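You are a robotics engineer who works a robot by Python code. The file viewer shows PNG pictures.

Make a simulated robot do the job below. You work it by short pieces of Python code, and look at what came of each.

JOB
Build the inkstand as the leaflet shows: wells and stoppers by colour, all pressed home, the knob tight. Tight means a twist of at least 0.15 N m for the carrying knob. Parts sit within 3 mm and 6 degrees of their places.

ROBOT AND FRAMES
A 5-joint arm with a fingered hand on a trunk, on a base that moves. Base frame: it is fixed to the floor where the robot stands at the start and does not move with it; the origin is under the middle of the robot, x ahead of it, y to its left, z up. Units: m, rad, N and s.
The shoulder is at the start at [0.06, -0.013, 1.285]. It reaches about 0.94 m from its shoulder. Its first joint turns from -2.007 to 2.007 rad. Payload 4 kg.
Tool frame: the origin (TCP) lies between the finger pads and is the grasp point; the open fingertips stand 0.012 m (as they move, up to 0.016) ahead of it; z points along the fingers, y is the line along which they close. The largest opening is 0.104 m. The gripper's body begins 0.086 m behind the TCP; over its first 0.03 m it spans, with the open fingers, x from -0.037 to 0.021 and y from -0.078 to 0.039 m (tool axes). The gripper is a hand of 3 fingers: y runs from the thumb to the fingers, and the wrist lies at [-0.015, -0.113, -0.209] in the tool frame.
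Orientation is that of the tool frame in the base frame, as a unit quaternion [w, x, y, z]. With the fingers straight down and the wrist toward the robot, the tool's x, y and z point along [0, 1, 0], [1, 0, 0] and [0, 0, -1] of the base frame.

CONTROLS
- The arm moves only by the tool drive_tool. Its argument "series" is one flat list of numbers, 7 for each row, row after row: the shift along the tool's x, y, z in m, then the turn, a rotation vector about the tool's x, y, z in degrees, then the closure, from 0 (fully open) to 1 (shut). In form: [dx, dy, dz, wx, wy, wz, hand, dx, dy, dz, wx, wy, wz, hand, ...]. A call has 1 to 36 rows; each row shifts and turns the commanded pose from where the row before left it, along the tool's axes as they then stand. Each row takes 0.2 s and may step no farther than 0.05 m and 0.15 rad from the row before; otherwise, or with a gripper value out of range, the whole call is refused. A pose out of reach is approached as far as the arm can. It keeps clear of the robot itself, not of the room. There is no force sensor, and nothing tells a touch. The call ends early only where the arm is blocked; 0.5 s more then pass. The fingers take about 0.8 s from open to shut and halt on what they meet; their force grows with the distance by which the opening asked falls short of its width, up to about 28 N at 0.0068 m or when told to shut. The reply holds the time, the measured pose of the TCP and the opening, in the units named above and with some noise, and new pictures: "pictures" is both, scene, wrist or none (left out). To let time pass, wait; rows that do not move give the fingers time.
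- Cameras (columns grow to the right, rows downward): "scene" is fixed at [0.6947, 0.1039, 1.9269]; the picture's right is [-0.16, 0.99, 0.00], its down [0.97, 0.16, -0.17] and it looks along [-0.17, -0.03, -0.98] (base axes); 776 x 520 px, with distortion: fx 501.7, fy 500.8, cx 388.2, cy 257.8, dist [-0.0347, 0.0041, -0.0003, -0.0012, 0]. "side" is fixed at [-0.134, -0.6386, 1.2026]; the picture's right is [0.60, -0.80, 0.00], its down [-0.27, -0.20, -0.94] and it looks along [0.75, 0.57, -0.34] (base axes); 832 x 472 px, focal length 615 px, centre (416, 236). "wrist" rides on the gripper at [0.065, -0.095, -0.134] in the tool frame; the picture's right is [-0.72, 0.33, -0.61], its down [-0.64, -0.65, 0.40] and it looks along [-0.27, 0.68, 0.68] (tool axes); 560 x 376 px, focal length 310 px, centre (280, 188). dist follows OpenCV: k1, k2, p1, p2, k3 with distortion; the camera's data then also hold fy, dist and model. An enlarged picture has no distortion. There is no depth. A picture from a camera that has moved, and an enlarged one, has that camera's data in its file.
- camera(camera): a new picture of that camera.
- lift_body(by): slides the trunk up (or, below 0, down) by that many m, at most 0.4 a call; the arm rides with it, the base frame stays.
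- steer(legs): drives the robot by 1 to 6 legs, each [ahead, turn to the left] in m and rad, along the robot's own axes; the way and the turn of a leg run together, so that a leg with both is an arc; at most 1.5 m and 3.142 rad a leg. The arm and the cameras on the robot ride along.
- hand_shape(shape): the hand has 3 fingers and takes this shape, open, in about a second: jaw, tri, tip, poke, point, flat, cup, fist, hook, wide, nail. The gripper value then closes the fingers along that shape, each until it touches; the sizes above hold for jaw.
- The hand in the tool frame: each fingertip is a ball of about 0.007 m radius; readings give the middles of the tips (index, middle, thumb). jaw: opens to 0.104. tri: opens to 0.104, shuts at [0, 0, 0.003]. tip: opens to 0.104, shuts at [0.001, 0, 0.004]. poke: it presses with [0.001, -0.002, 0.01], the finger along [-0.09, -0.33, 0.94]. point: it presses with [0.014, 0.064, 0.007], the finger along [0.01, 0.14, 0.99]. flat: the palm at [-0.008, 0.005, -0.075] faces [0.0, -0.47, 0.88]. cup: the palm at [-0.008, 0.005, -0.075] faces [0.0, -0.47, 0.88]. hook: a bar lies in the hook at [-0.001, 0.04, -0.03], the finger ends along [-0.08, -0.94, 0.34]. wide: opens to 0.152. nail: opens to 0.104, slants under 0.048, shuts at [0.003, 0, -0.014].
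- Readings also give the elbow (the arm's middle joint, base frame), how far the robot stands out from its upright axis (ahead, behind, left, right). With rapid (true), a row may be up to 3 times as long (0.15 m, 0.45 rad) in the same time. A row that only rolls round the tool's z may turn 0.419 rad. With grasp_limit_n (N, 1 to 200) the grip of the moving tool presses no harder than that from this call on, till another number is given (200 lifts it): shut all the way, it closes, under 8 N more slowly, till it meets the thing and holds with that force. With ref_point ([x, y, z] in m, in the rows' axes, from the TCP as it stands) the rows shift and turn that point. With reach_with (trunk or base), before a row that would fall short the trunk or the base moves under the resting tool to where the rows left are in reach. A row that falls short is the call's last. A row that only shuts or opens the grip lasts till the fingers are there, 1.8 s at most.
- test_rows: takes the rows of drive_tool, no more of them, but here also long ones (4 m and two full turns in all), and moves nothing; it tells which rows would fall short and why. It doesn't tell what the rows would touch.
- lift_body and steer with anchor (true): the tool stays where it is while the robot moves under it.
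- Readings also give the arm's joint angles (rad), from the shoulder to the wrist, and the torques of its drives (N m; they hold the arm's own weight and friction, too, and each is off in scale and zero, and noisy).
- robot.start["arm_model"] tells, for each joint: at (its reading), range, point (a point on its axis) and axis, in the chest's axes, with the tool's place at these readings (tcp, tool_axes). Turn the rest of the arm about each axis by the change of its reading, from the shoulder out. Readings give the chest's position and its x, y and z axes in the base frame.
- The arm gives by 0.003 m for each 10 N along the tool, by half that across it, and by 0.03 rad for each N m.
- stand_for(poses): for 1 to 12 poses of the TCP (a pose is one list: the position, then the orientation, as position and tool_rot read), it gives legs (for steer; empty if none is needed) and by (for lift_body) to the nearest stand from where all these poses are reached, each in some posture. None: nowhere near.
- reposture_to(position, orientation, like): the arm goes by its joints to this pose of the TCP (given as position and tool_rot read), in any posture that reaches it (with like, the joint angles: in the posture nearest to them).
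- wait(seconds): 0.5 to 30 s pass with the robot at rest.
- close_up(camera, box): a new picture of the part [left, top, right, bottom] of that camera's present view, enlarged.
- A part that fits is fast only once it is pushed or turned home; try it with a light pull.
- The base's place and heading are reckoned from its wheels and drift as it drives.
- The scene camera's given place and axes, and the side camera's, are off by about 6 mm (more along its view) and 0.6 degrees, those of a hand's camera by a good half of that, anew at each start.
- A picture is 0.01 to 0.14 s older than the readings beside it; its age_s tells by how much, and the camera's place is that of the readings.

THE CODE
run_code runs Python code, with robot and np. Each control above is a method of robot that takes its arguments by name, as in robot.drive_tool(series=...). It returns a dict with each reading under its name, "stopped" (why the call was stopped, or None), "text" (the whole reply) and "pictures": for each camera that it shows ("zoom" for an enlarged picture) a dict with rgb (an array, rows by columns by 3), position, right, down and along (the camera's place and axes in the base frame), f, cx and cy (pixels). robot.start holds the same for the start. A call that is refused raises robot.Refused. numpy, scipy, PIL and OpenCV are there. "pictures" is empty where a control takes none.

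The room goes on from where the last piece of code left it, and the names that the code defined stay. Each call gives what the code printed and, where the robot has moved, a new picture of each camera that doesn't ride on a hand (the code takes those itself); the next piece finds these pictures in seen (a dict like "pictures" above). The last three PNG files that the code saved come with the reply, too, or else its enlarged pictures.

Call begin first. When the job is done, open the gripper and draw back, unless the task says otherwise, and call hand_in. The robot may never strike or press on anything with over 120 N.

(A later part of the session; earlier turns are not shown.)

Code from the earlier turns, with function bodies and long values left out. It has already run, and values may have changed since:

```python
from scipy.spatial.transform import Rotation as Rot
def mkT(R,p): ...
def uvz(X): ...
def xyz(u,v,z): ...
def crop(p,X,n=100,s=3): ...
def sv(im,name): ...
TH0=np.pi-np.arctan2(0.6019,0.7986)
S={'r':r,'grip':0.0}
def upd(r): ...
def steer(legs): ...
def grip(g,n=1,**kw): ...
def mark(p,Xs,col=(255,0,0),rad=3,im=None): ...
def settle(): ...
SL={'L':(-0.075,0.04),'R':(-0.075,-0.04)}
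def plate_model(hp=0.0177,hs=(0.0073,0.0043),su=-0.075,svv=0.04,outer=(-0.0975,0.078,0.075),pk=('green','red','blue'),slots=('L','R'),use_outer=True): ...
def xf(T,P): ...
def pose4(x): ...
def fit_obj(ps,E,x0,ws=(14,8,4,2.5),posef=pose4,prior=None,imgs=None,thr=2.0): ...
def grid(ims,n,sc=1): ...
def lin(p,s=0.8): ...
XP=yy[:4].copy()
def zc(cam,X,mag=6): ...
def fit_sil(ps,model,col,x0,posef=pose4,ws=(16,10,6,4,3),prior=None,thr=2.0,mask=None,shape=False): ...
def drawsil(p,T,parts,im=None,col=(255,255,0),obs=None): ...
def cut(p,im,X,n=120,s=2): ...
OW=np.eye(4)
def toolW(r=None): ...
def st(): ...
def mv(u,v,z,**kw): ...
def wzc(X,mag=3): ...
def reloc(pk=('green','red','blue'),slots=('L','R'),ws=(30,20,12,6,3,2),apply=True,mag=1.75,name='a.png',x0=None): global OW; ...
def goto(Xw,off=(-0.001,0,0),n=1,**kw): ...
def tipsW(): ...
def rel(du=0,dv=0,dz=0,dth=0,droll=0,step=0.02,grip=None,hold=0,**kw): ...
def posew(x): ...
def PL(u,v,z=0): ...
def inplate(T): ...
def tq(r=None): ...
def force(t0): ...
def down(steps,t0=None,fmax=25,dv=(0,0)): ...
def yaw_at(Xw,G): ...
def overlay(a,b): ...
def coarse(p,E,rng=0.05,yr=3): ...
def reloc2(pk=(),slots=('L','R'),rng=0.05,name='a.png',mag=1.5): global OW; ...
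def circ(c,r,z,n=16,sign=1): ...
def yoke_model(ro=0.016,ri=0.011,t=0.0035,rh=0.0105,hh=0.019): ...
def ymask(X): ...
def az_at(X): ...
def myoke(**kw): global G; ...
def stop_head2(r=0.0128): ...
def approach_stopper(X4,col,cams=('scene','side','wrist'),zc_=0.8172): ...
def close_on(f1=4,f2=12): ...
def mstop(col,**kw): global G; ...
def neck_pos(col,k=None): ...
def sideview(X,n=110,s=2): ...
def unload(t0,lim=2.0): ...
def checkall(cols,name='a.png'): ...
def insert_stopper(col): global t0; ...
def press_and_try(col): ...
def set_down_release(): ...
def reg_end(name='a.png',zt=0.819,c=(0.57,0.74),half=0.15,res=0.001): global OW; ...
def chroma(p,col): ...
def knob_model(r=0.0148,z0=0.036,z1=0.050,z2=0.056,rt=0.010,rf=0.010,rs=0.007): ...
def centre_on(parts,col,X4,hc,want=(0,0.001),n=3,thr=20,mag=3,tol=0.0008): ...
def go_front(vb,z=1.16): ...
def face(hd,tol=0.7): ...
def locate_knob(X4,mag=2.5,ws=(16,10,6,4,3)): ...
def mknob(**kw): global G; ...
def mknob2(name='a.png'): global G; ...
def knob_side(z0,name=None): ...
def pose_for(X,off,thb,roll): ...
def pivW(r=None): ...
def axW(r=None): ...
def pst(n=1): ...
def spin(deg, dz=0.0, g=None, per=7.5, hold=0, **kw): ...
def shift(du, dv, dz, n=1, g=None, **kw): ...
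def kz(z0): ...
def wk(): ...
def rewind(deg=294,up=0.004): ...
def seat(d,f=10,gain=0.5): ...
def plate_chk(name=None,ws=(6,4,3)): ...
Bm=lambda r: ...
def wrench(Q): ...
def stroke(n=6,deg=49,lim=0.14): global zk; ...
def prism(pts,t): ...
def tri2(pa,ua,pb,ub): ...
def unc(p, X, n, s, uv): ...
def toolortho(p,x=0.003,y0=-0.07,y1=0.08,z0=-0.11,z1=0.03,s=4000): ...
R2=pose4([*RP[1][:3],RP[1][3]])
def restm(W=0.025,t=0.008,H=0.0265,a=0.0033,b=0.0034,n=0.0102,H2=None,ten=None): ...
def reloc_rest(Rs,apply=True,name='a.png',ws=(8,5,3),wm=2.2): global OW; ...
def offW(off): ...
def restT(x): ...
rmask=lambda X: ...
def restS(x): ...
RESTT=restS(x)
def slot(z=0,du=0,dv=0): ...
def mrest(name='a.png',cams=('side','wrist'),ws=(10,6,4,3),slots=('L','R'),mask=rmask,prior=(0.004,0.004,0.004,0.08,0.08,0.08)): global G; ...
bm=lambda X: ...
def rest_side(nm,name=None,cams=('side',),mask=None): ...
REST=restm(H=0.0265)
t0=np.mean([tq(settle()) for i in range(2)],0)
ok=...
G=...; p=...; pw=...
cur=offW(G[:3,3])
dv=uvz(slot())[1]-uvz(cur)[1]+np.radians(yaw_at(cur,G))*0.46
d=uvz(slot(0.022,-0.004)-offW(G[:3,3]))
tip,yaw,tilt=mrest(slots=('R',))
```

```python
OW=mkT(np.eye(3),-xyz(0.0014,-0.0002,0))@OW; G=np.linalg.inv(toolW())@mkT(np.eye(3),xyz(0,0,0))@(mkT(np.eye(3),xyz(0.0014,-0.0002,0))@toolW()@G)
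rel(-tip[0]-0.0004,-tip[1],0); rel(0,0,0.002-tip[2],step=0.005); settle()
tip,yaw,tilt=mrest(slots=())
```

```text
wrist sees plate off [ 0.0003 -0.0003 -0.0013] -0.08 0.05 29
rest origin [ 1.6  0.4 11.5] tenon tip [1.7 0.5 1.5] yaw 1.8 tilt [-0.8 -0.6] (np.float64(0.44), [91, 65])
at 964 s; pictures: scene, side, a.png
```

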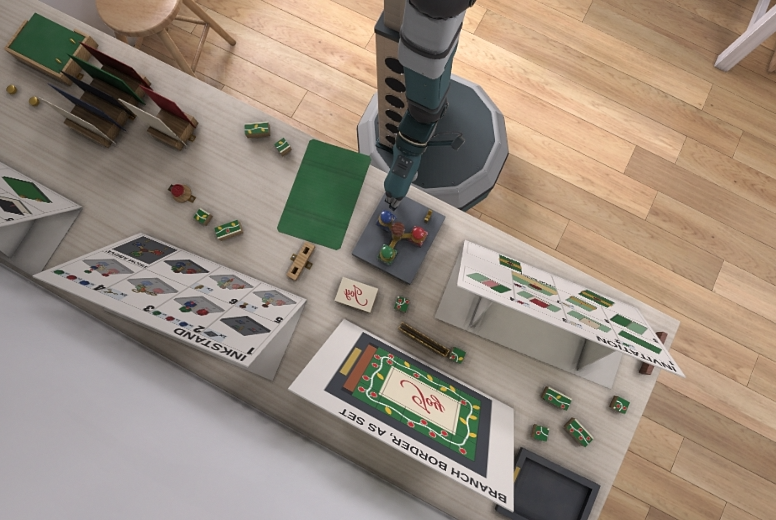

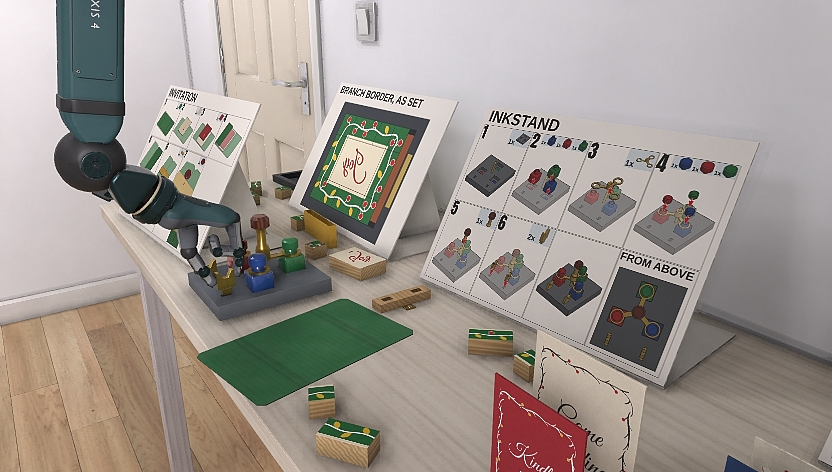

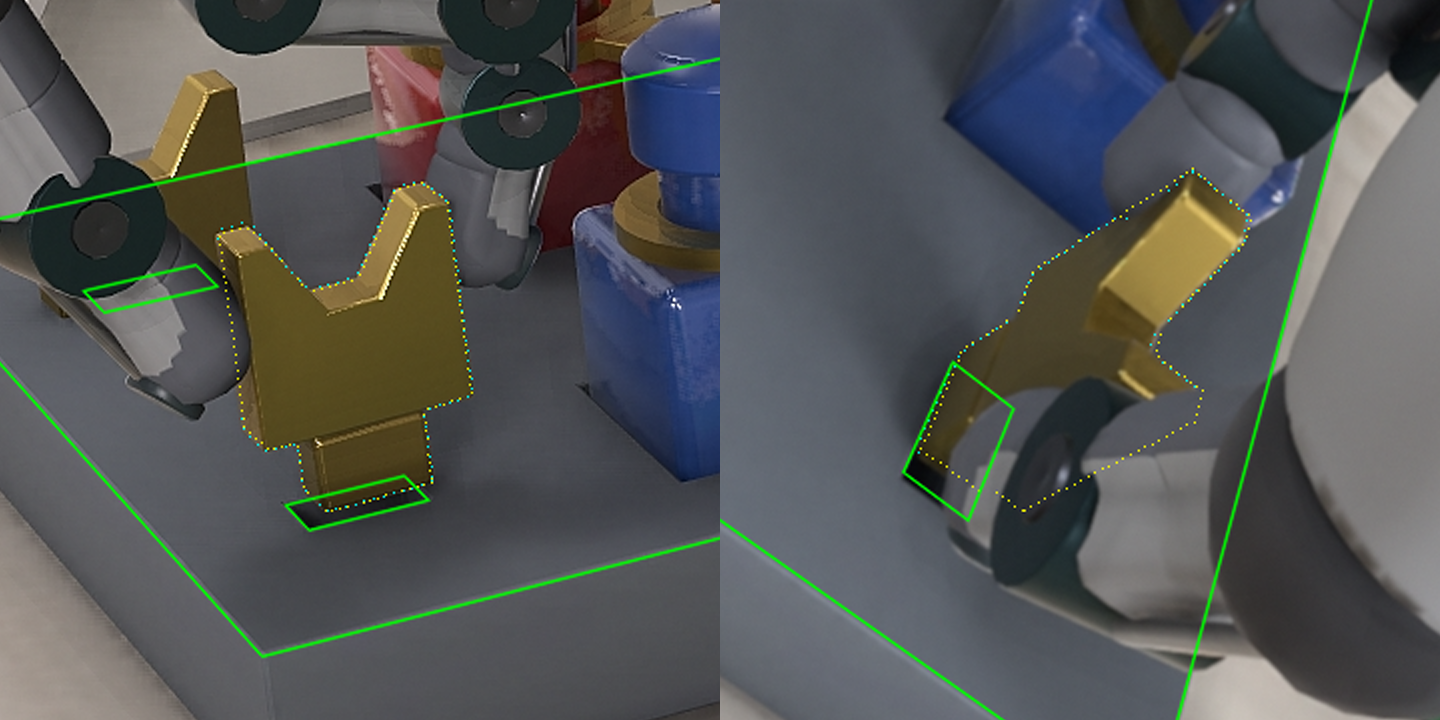

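```python
for i in range(4):
    if abs(tip[0])<0.00035 and abs(tip[1]-0.0001)<0.0003: break
    rel(-tip[0]*0.75,-(tip[1]-0.0001)*0.75,float(np.clip(0.0015-tip[2],-0.001,0.001))*0.7); settle(); tip,yaw,tilt=mrest(slots=(),name='b.png')
t0=np.mean([tq(settle()) for i in range(3)],0)
down([0.0015,0.0015,0.0015,0.0015],t0=t0,fmax=3.5)
tip,yaw,tilt=mrest(slots=(),mask=lambda X: rmask(X) and X[2]>-0.004)
```

```text
wrist sees plate off [-0.0004 -0.0001 -0.0001] -0.05 0.07 30
rest origin [ 0.7 -0.3 11.3] tenon tip [ 0.9 -0.2  1.3] yaw 3.2 tilt [-0.9 -0.5] (np.float64(0.42), [90, 59])
wrist sees plate off [ 0.0004 -0.     -0.0004] -0.02 0.08 28
rest origin [-0.4  0.2 11.2] tenon tip [-0.3  0.3  1.2] yaw 1.8 tilt [-0.3 -0.7] (np.float64(0.49), [91, 67])
cmd 1.5 got 0.0 uv [0.3238 0.1767] F [ 0.  -0.2 -0. ] gap 0.0213
cmd 3.0 got 2.1 uv [0.3242 0.1758] F [-0.5  0.2  0.4] gap 0.0213
cmd 4.5 got 2.7 uv [0.3243 0.1763] F [-0.7  0.5  1.1] gap 0.0213
cmd 6.0 got 4.9 uv [0.3223 0.1771] F [ 0.2 -1.  -0. ] gap 0.0213
wrist sees plate off [-0.0002  0.0009 -0.0009] -0.03 0.09 28
rest origin [-0.4 -0.5  7. ] tenon tip [-0.3 -0.8 -3. ] yaw 3.9 tilt [-0.4  1.9] (np.float64(0.58), [64, 49])
at 970 s; pictures: scene, side, b.png, a.png
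```

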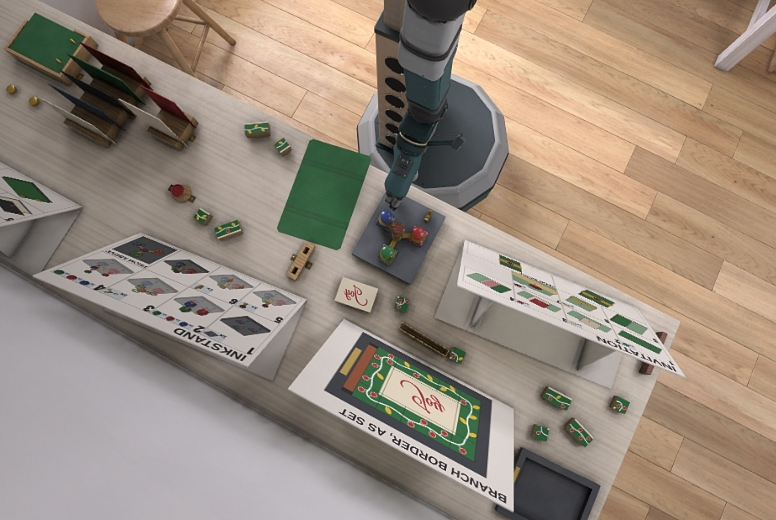

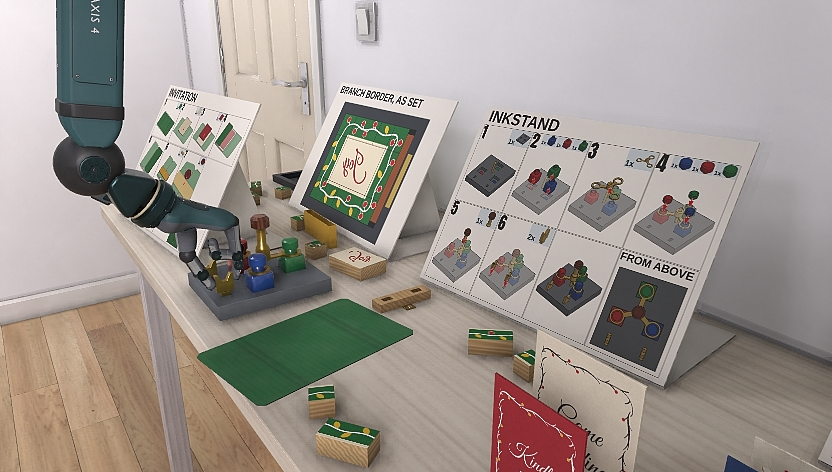

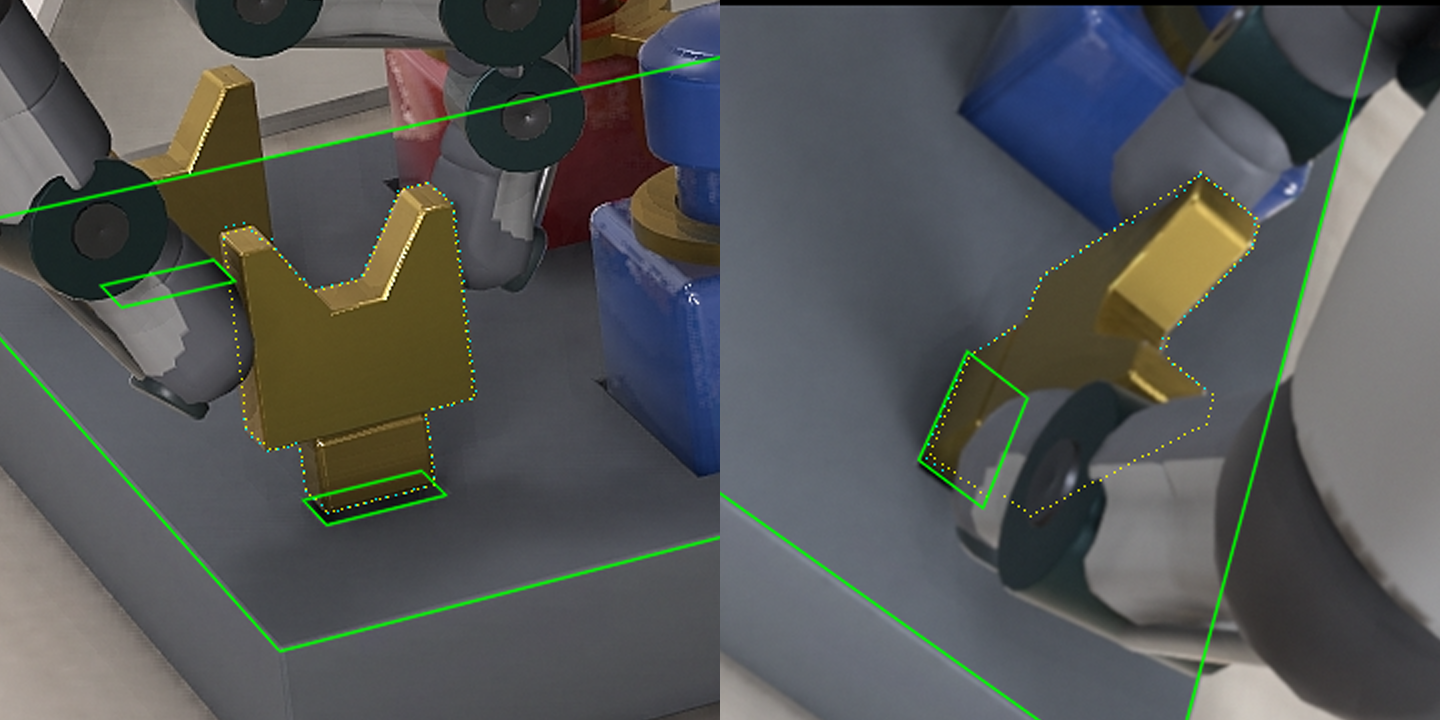

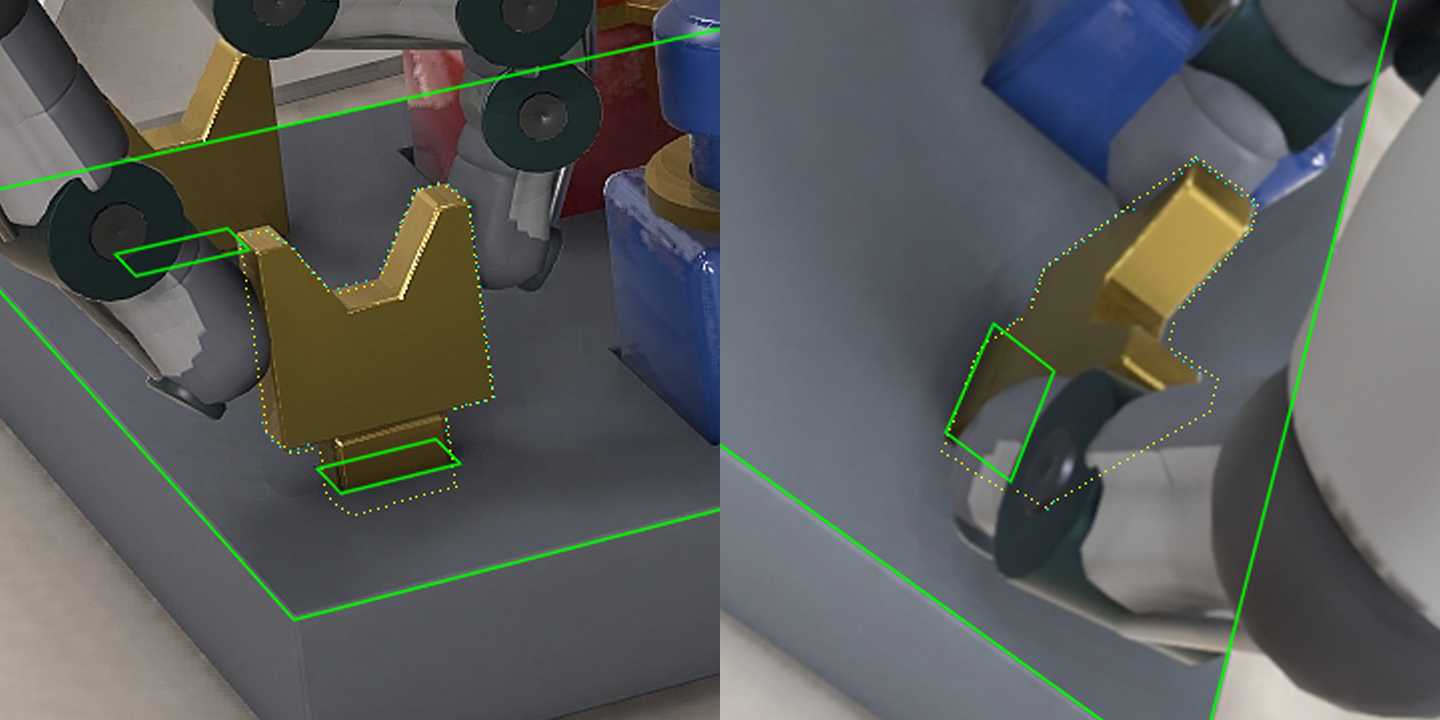

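```python
down([0.0015]*4,t0=t0,fmax=5)
i0=rest_side('R')
grip(1.0,2,grasp_limit_n=20); print(force(t0).round(1),S['r']['finger_gap'])
down([0.0015]*7,t0=t0,fmax=16)
i1=rest_side('R'); sv(grid([i0,i1],2),'a.png')
```

```text
cmd 1.5 got 2.2 uv [0.3228 0.1772] F [-0.1 -0.3  0.1] gap 0.0213
cmd 3.0 got 4.3 uv [0.3233 0.1768] F [ 0.2 -0.3 -0.6] gap 0.0213
cmd 4.5 got 4.7 uv [0.3239 0.1779] F [-0.6  0.1  2. ] gap 0.0213
cmd 6.0 got 5.6 uv [0.324  0.1764] F [ 1.3 -0.9  1.7] gap 0.0221
R rest [-0.01 -0.03  1.08] yaw 1.1 [-0.1  0.8] (np.float64(0.42), [64])
[ 2.  -1.6  1.7] 0.0212
cmd 1.5 got 3.1 uv [0.3181 0.1775] F [-9.6  0.4 -3.1] gap 0.0161
cmd 3.0 got 4.1 uv [0.3173 0.1753] F [-11.7   2.2   3.5] gap 0.0063
cmd 4.5 got 5.5 uv [0.3165 0.1753] F [-12.1   1.    0.9] gap 0.0052
cmd 6.0 got 4.3 uv [0.3179 0.1761] F [-12.5   2.6   5.5] gap 0.0044
cmd 7.5 got 4.8 uv [0.3176 0.1761] F [-13.3   3.7   8.1] gap 0.004
cmd 9.0 got 6.3 uv [0.3169 0.1764] F [-13.2   4.3   8.9] gap 0.004
cmd 10.5 got 7.4 uv [0.3164 0.1762] F [-12.1   4.9   9.5] gap 0.004
R rest [ 0.07 -0.   -0.16] yaw 0.3 [2.6 0.7] (np.float64(0.47), [15])
at 976 s; pictures: scene, side, a.png
```

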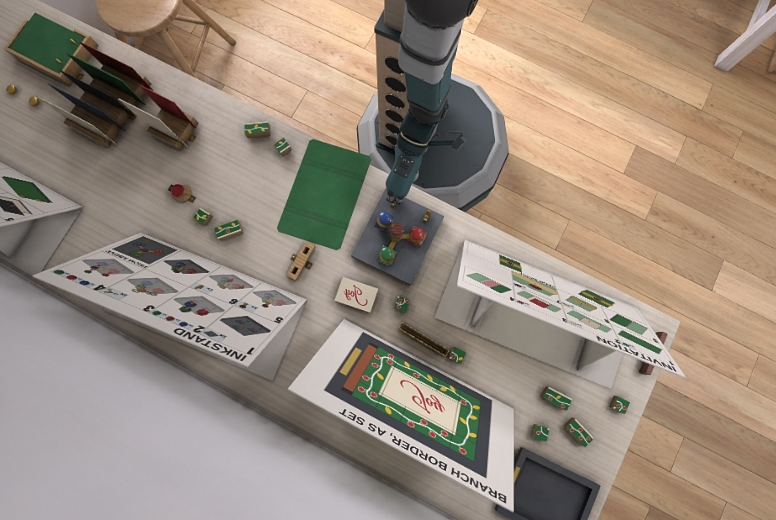

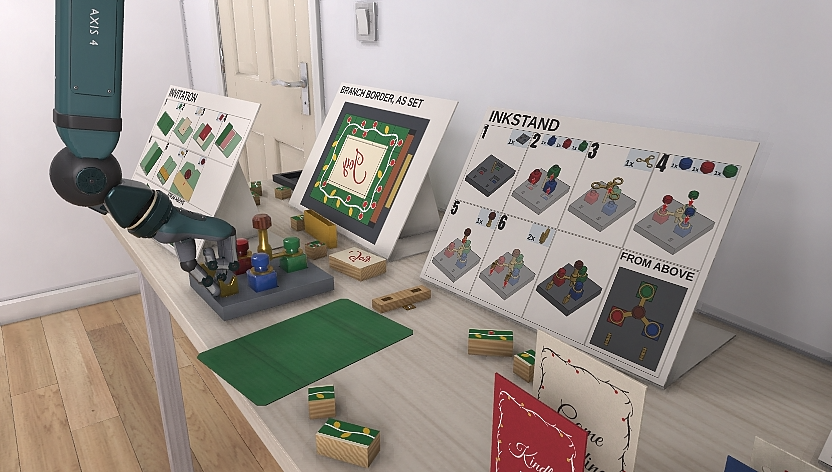

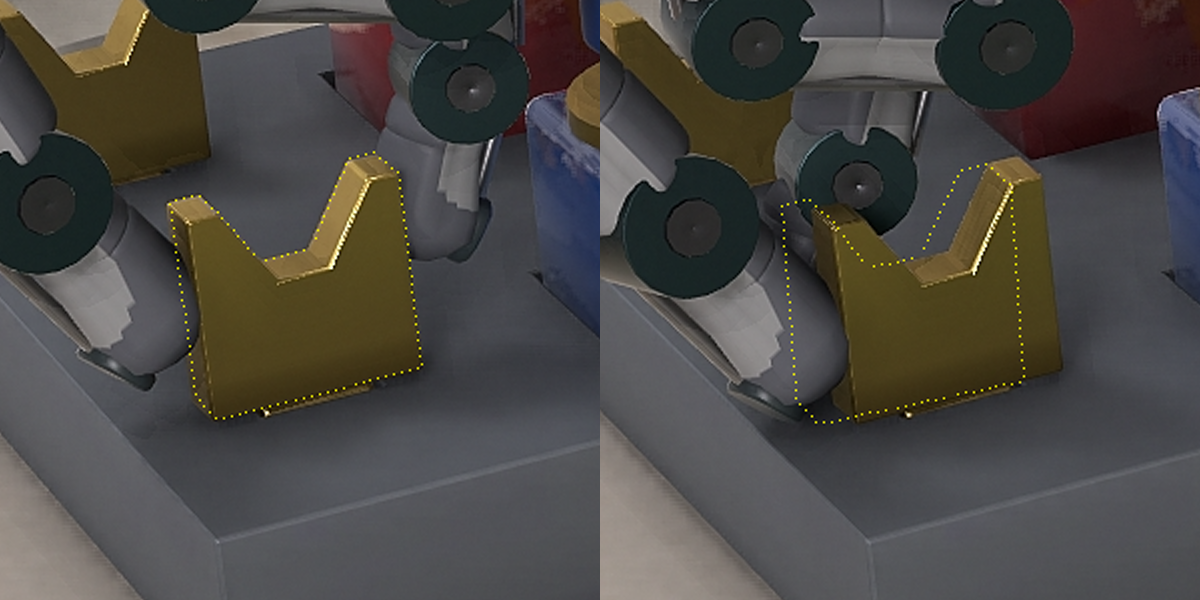

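```python
print(S['r']['fingertips'])
grip(1.0,2,grasp_limit_n=2); print(force(t0).round(1),S['r']['finger_gap'],S['r']['fingertips'])
unload(t0,2.5)
X=PL(*SL['R'],0.012)
sv(grid([crop(zc('side',X),X,220,1.6),crop(wzc(X,2.2),X,180,2)],2),'a.png'); print(force(t0).round(1),S['r']['finger_gap'],S['r']['fingertips']); st()
```

```text
[[0.0028, -0.0052, -0.0012], [-0.0093, -0.0013, -0.0591], [-0.0043, -0.0072, 0.0016]]
[-12.5   3.5  11.5] 0.0043 [[0.003, -0.0045, -0.0002], [-0.0093, -0.0013, -0.0591], [-0.0036, -0.0096, 0.002]]
unloaded [-5.1  2.8 -0.9] [0.3188 0.1774 0.8388]
[-5.1  2.8 -0.9] 0.005 [[0.0031, 0.0001, 0.0022], [-0.0084, -0.0042, -0.05], [-0.0032, -0.0117, 0.0029]]
t 978.7 tcp [0.3188 0.1774 0.8388] az -0.3 z-axis [ 0.1576 -0.001  -0.9875] gap 0.005 base [-0.1356  0.1054 91.807 ] trunk 1.3308 J [ 1.609  1.309  2.011 -0.979  0.002] tq [  2.29 -19.6   -3.33  -2.01   0.01]
at 979 s; pictures: scene, side, a.png
```

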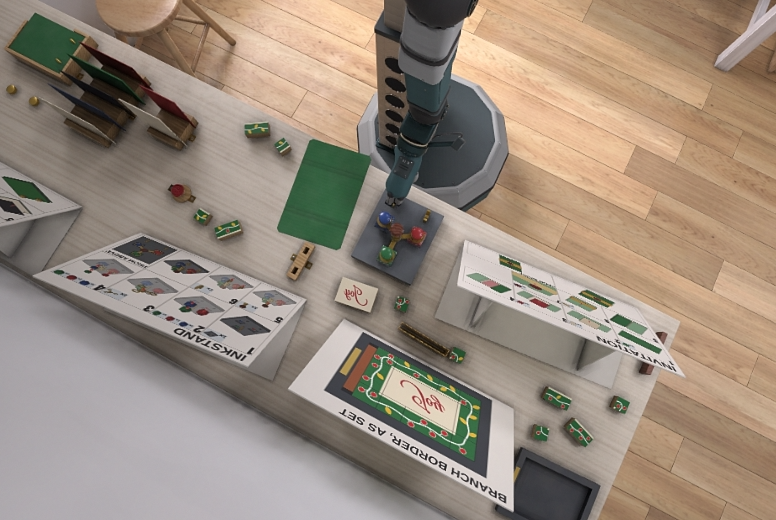

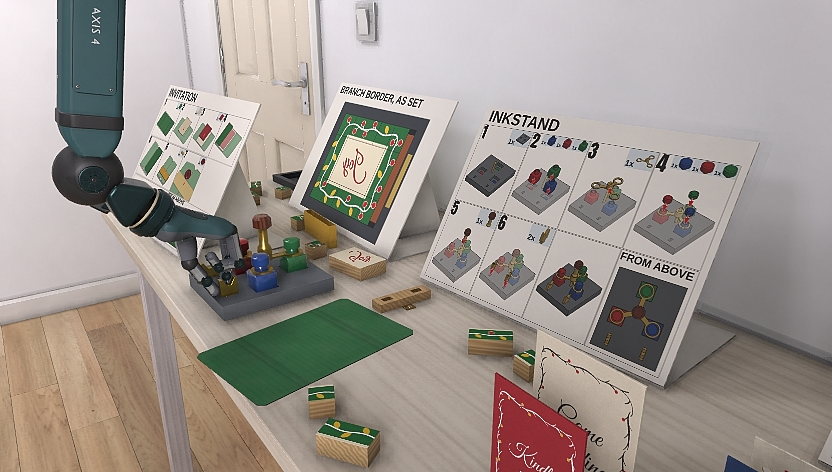

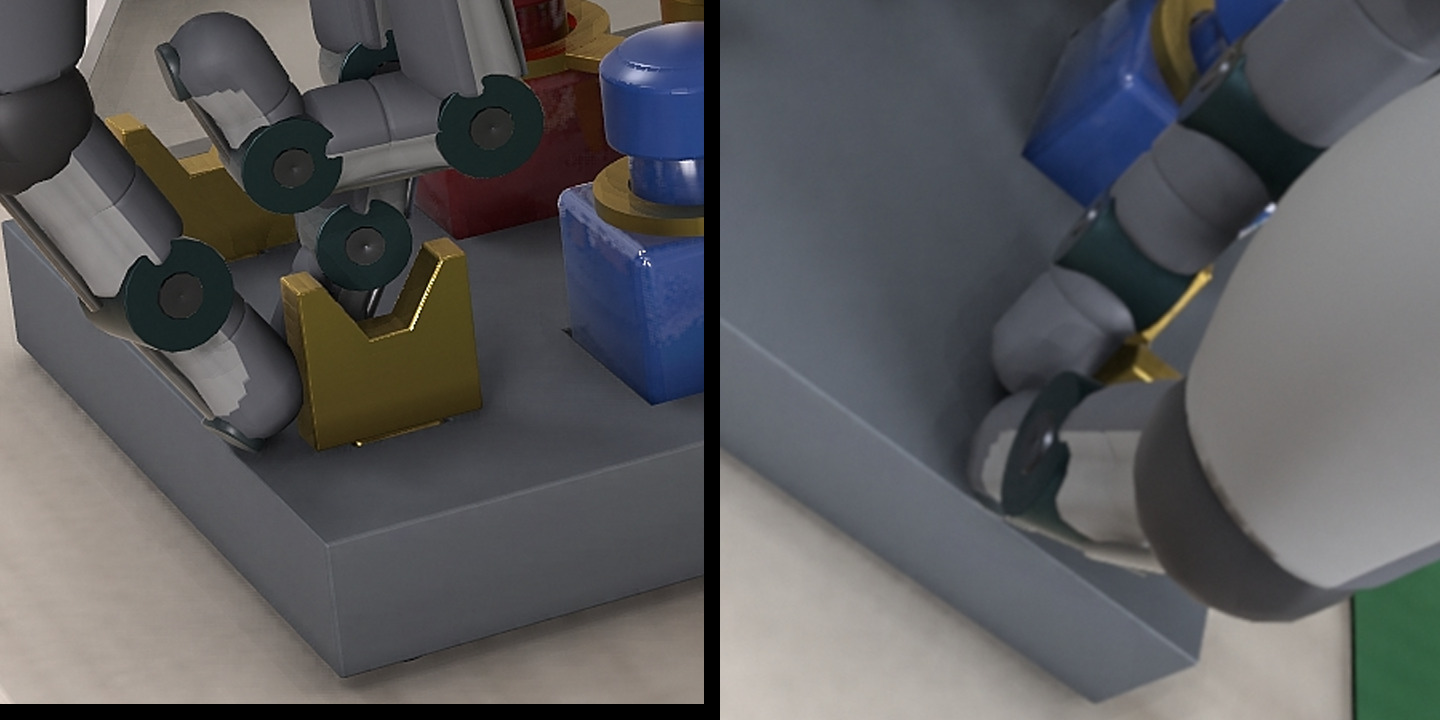

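```python
rel(-0.003,0.004,0.002,grip=0.88,hold=2,grasp_limit_n=2); S['grip']=0.88; print(force(t0).round(1),S['r']['finger_gap'],S['r']['fingertips'])
rel(-0.003,0.002,0.003); F=force(t0); print(F.round(1),S['r']['fingertips'])
for i in range(4):
    rel(-0.0005,0,0.006); F=force(t0); print(F.round(1))
    if np.linalg.norm(F)>6: break
else:
    rel(-0.015,0,0.085,step=0.02)
st()
x=plate_chk('b.png',ws=(40,25,15,8,4,3))
```

```text
[-0.   0.3  0.1] 0.0124 [[0.0005, 0.0133, 0.0034], [-0.008, -0.0035, -0.0462], [0.0004, -0.0141, 0.0036]]
[-0.   0.6  0.6] [[0.0012, 0.0132, 0.0041], [-0.008, -0.0035, -0.0462], [0.0004, -0.0141, 0.0036]]
[ 0.2 -0.4  0.5]
[ 0.1 -0.2  0.7]
[-0.2 -0.1  1.4]
[-0.1 -0.4  1. ]
t 983.9 tcp [0.3021 0.1828 0.9527] az 0.2 z-axis [ 0.1614  0.0019 -0.9869] gap 0.0128 base [-0.1345  0.1054 91.8125] trunk 1.3323 J [ 1.599  0.953  2.311 -0.932 -0.002] tq [  0.41 -15.69  -0.93  -0.77   0.04]
   plate [ 2.9 -0.2 -0.1] yaw 1.51 res 0.26 142
at 984 s; pictures: scene, side, b.png
```

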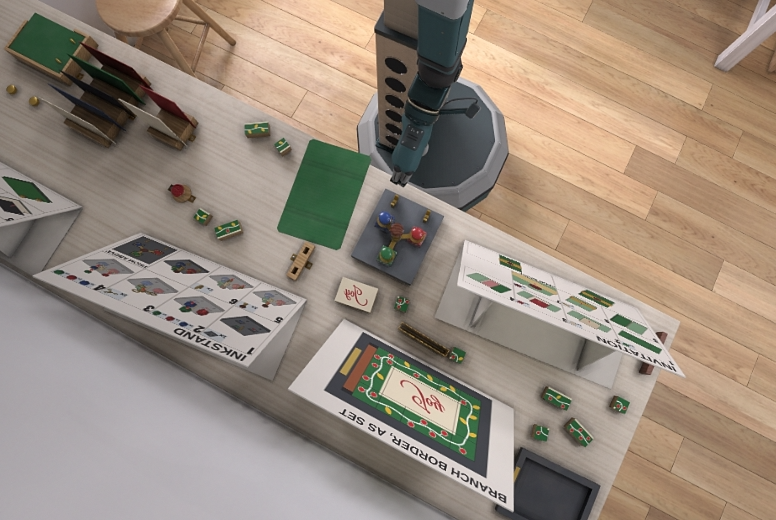

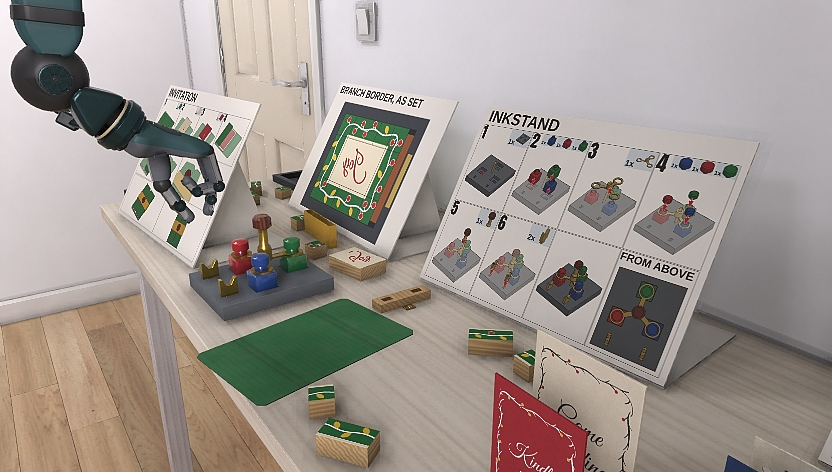

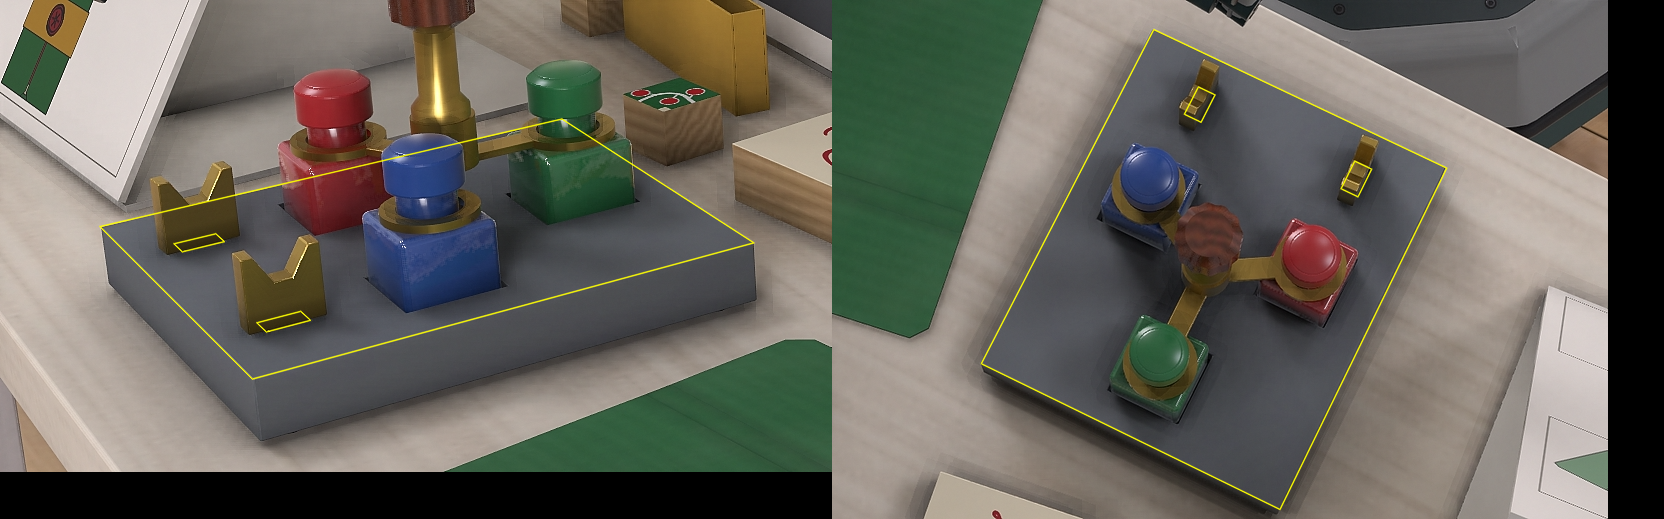

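```python
XP_old=XP.copy(); EPL=plate_model(pk=(),slots=(),outer=(-0.098,0.078,0.075))
ps=[zc('side',PL(-0.01,0,0),4.5),zc('scene',PL(-0.01,0,0),5)]
x,e,n,obs=fit_obj(ps,EPL,x,ws=(6,4,3,2),imgs=[lin(p) for p in ps],thr=1.5,prior=[0.02,0.02,0.0001,0.1]); x[2]=XP_old[2]
print((uvz(x[:3]-XP[:3])*1000).round(2),np.degrees(x[3]-XP[3]),e,n)
XP=x.copy(); TP=pose4(XP); print(uvz(PL(0,0,0)))
am=lambda X: X[2]>-0.0005
i0=rest_side('L',cams=('side','scene'),mask=am); i1=rest_side('R',cams=('side','scene'),mask=am); sv(grid([i0,i1],1,0.8),'a.png')
knob_side(0.0423); checkall(['green','blue','red'],'b.png')
reloc(slots=(),name='c.png')
```

```text
[ 2.87 -0.19  0.  ] 1.5569243778347486 0.19667745456056068 119
[0.4038 0.2126 0.8231]
L rest [-0.01 -0.17  0.54] yaw 2.5 [ 0.2 -0.6] (np.float64(0.55), [76, 30])
R rest [-0.24 -0.35  0.72] yaw 0.5 [ 0.4 -0.2] (np.float64(0.66), [80, 31])
knob z 42.10 [ 0.1 -0. ] [ 0.1 -0.4] (np.float64(0.36), [116])
yoke [ 0.3 -0.4 24.1] 0.0 [0.  0.1] (np.float64(0.36), [108, 127])
green stopper off [-0.6 -1.6 -0.4] [0.6 0.8] (np.float64(0.35), [41, 56])
blue stopper off [-0.2  0.2 -0.3] [-0.3 -0.1] (np.float64(0.41), [40, 61])
red stopper off [ 0.1 -0.6 -0.6] [-0.1  1. ] (np.float64(0.29), [40, 57])
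plate seen off by [-0.0146 -0.0017  0.0104] yaw -0.15 res 0.41 86
at 984 s; pictures: a.png, b.png, c.png
```

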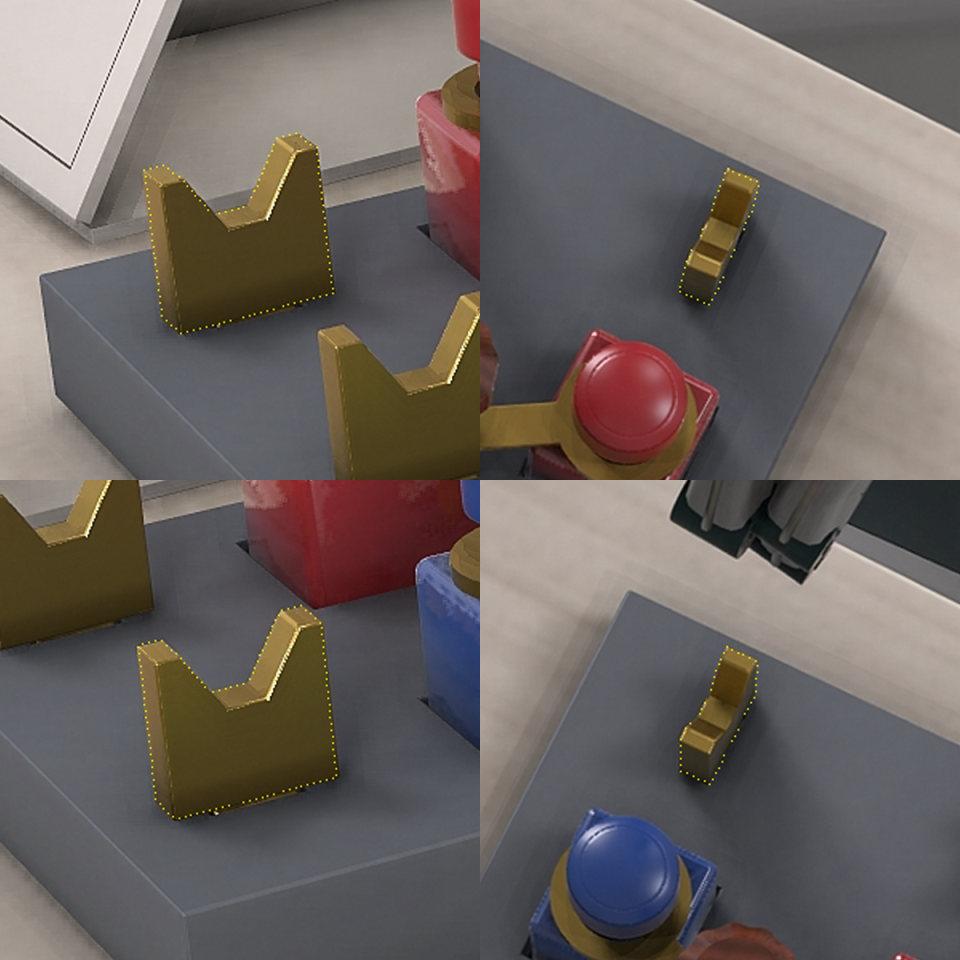

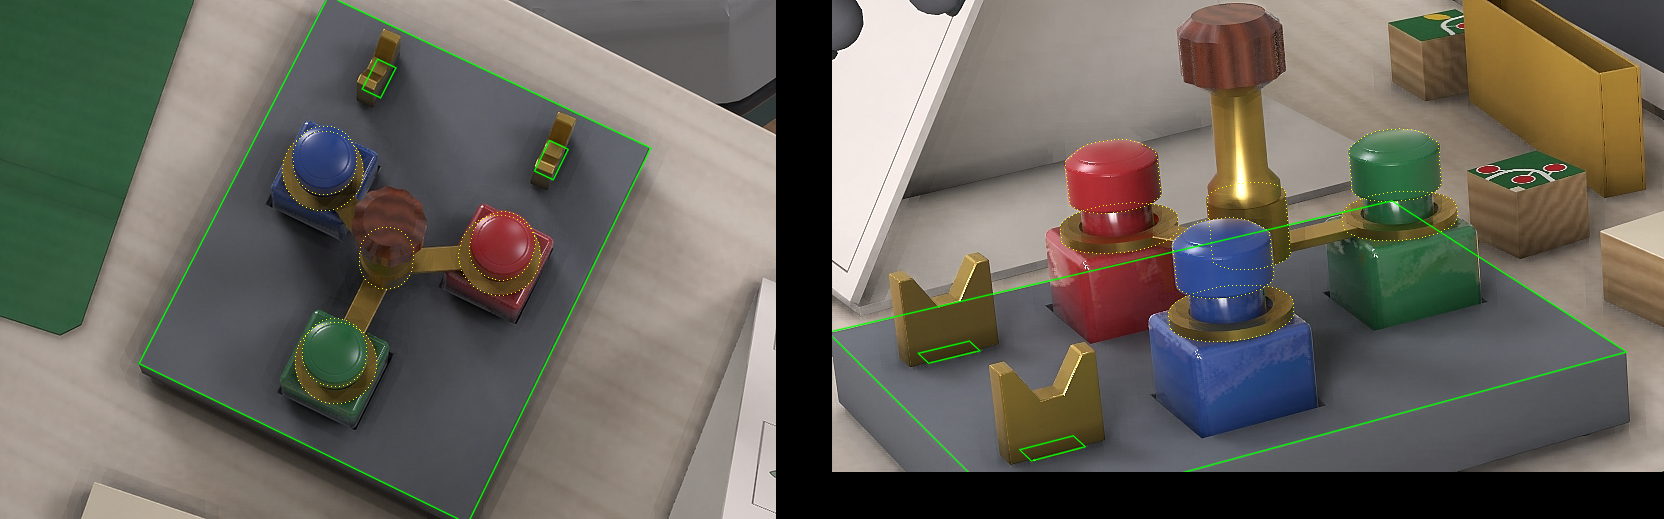

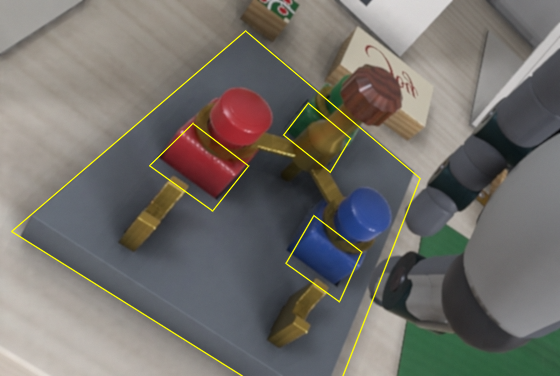

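```python
xa=S['plate'].copy(); xa[2]=XP[2]; OW=pose4(xa)@np.linalg.inv(TP)@OW; st()
reloc(pk=(),slots=(),ws=(6,4,3,2),mag=1.5,name='c.png'); st()
RR=TP@mkT(np.eye(3),[*SL['R'],0.0006]); RL=TP@mkT(Rot.from_rotvec([0,0,0.044]).as_matrix(),[*SL['L'],0.0006])
REST=RESTT[:3]
reloc_rest([RR,RL],apply=False,wm=1.8)
```

```text
t 983.9 tcp [0.3021 0.1828 0.9527] az 0.2 z-axis [ 0.1614  0.0019 -0.9869] gap 0.0128 base [-0.1345  0.1054 91.8125] trunk 1.3323 J [ 1.599  0.953  2.311 -0.932 -0.002] tq [  0.41 -15.69  -0.93  -0.77   0.04]
plate seen off by [-0.0015  0.      0.0004] yaw -0.13 res 0.10 57
t 983.9 tcp [0.3036 0.1826 0.9527] az 0.3 z-axis [ 0.1614  0.0022 -0.9869] gap 0.0128 base [-0.1328  0.1042 91.9432] trunk 1.3323 J [ 1.599  0.953  2.311 -0.932 -0.002] tq [  0.41 -15.69  -0.93  -0.77   0.04]
seen off [ 0.  -0.5  0.7] yaw -0.14 (np.float64(0.3), [49])
seen off [ 0.1 -0.5  0.7] yaw -0.14 (np.float64(0.29), [49])
seen off [ 0.1 -0.5  0.7] yaw -0.12 (np.float64(0.27), [49])
at 985 s; pictures: scene, side, c.png, a.png
```

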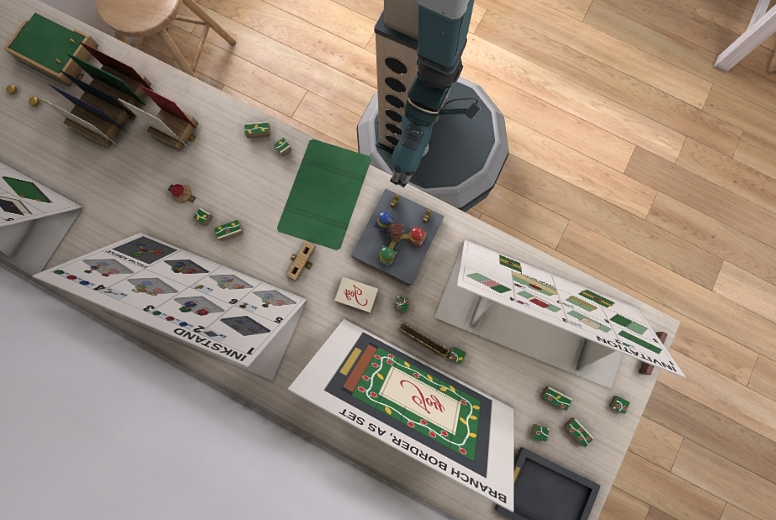

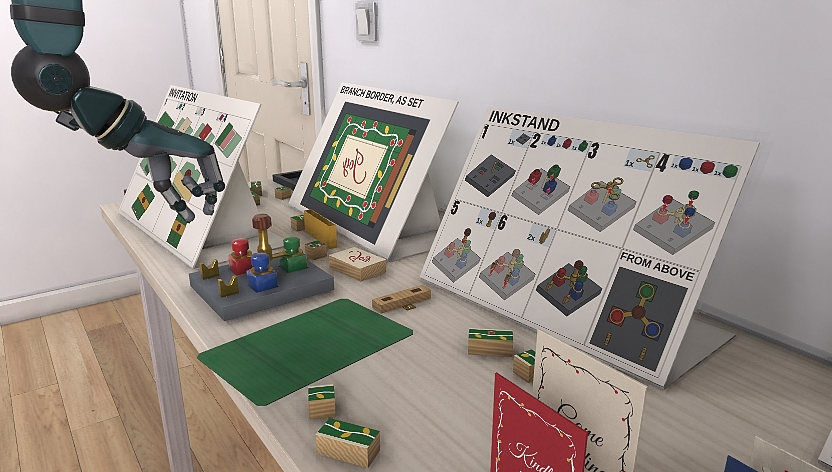

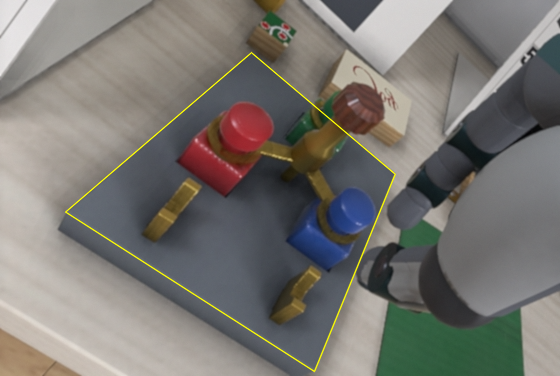

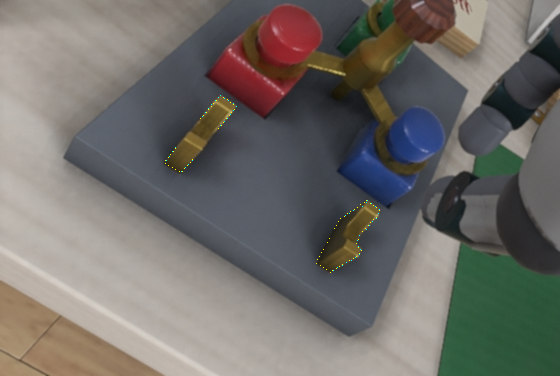

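```python
upd(robot.hand_shape(shape='poke')); S['grip']=0; print(S['r']['fingertips'],S['r']['finger_gap'])
OFFP=np.array(S['r']['fingertips'][0]); 
mv(0.315,0.175,0.95,thb=TH0-np.radians(14)); goto(slot(0.06),off=OFFP); settle(); st(); print(S['r']['fingertips'])
X=slot(0.05)
p=zc('side',X,4); pw=wzc(X,1.7); psn=zc('scene',X)
sv(grid([cut(p,mark(p,tipsW(),rad=2),X,220,1.4),cut(pw,mark(pw,tipsW(),rad=2),X,180,1.7),cut(psn,mark(psn,tipsW(),rad=2),X,180,1.7)],3),'a.png')
```

```text
[[0.0026, 0.0059, 0.0047], [-0.0092, -0.0039, -0.0412], [0.0107, -0.0005, -0.0385]] 0.0001
t 989.3 tcp [0.3221 0.17   0.8882] az -1.1 z-axis [ 0.2428 -0.0044 -0.9701] gap 0.0001 base [-0.1331  0.1041 91.9432] trunk 1.3323 J [ 1.625  1.199  2.143 -1.093 -0.003] tq [  0.94 -16.53  -0.1   -0.88   0.05]
[[0.0021, -0.0001, 0.0034], [-0.0083, -0.0039, -0.0463], [0.006, -0.0024, -0.041]]
at 989 s; pictures: scene, side, a.png
```

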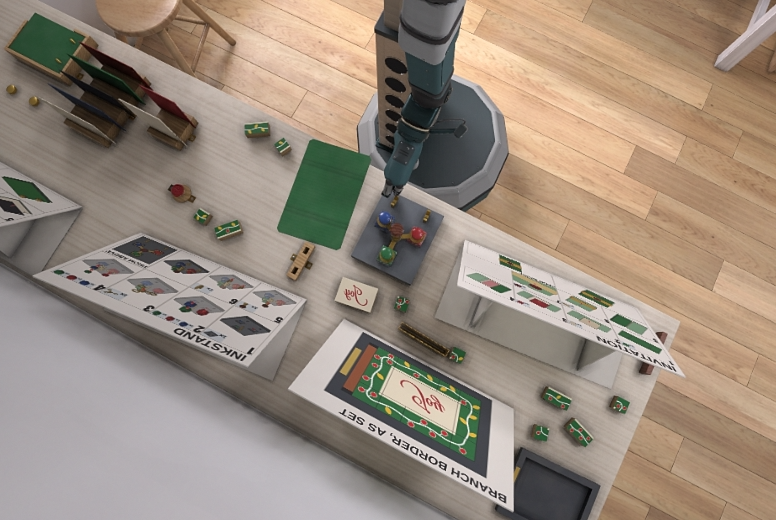

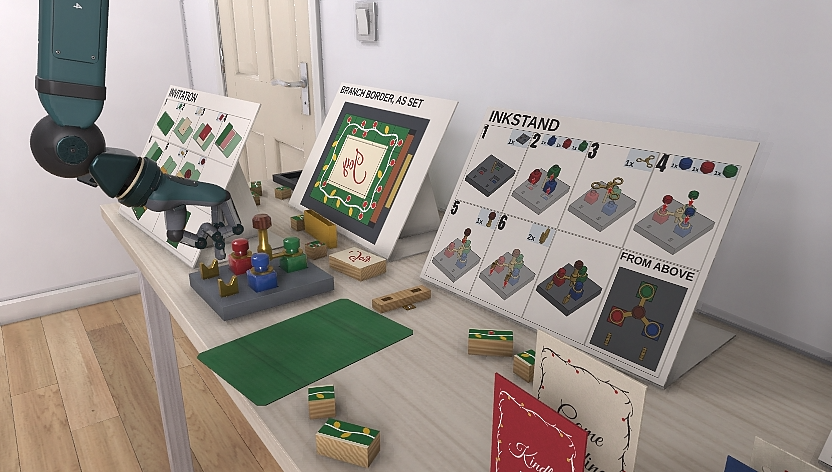

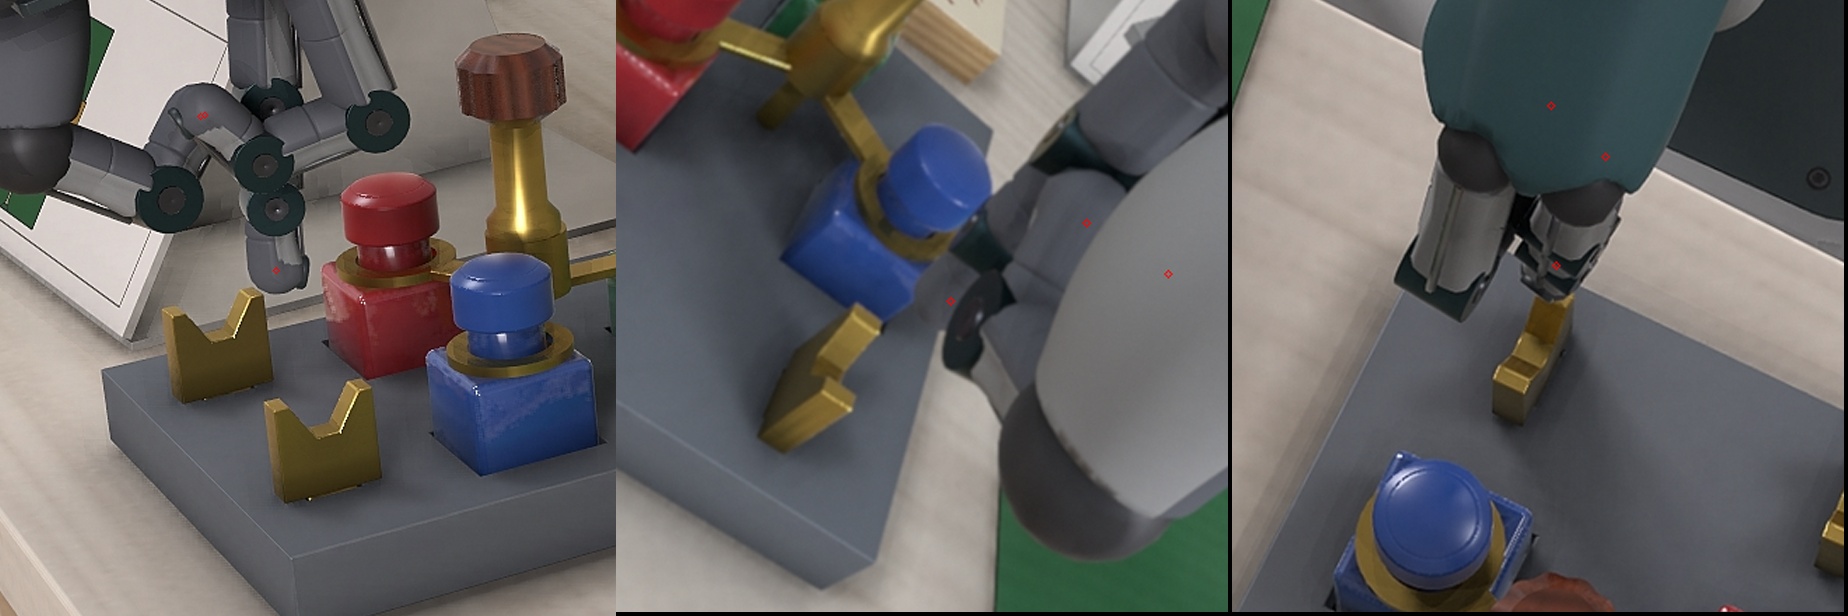

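```python
OFFP=np.array([0.002,-0.0003,0.0034])
d=uvz(slot(0.045)-offW(OFFP)); rel(*d); settle()
reloc_rest([RR],wm=2.5,name='b.png')
d=uvz(slot(0.032)-offW(OFFP)); print(d); rel(*d,step=0.006); settle()
reloc_rest([RR],wm=2.5,name='b.png',apply=False); print(uvz(offW(OFFP)-slot())*1000,S['r']['fingertips'][0])
X=slot(0.025)
p=zc('side',X); pw=wzc(X,2.5); psn=zc('scene',X)
M=np.array([offW(OFFP),slot(0.032)])
sv(grid([cut(q,mark(q,M,im=drawsil(q,RR,REST),rad=2),X,150,2) for q in (p,pw,psn)],3),'a.png')
```

```text
seen off [ 1.2 -0.9  0.1] yaw 0.28 (np.float64(0.29), [53])
seen off [ 1.2 -0.9  0.1] yaw 0.26 (np.float64(0.3), [53])
seen off [ 1.2 -0.9  0.1] yaw 0.29 (np.float64(0.3), [53])
[ 0.0012 -0.0003 -0.0134]
seen off [-0.5  0.3  0.1] yaw 0.19 (np.float64(0.15), [44])
seen off [-0.4  0.2  0.2] yaw 0.18 (np.float64(0.21), [43])
seen off [-0.4  0.2  0.1] yaw 0.19 (np.float64(0.18), [45])
[-1.1832 -0.7385 31.0458] [0.0016, 0.0001, 0.0023]
at 995 s; pictures: scene, side, b.png, a.png
```

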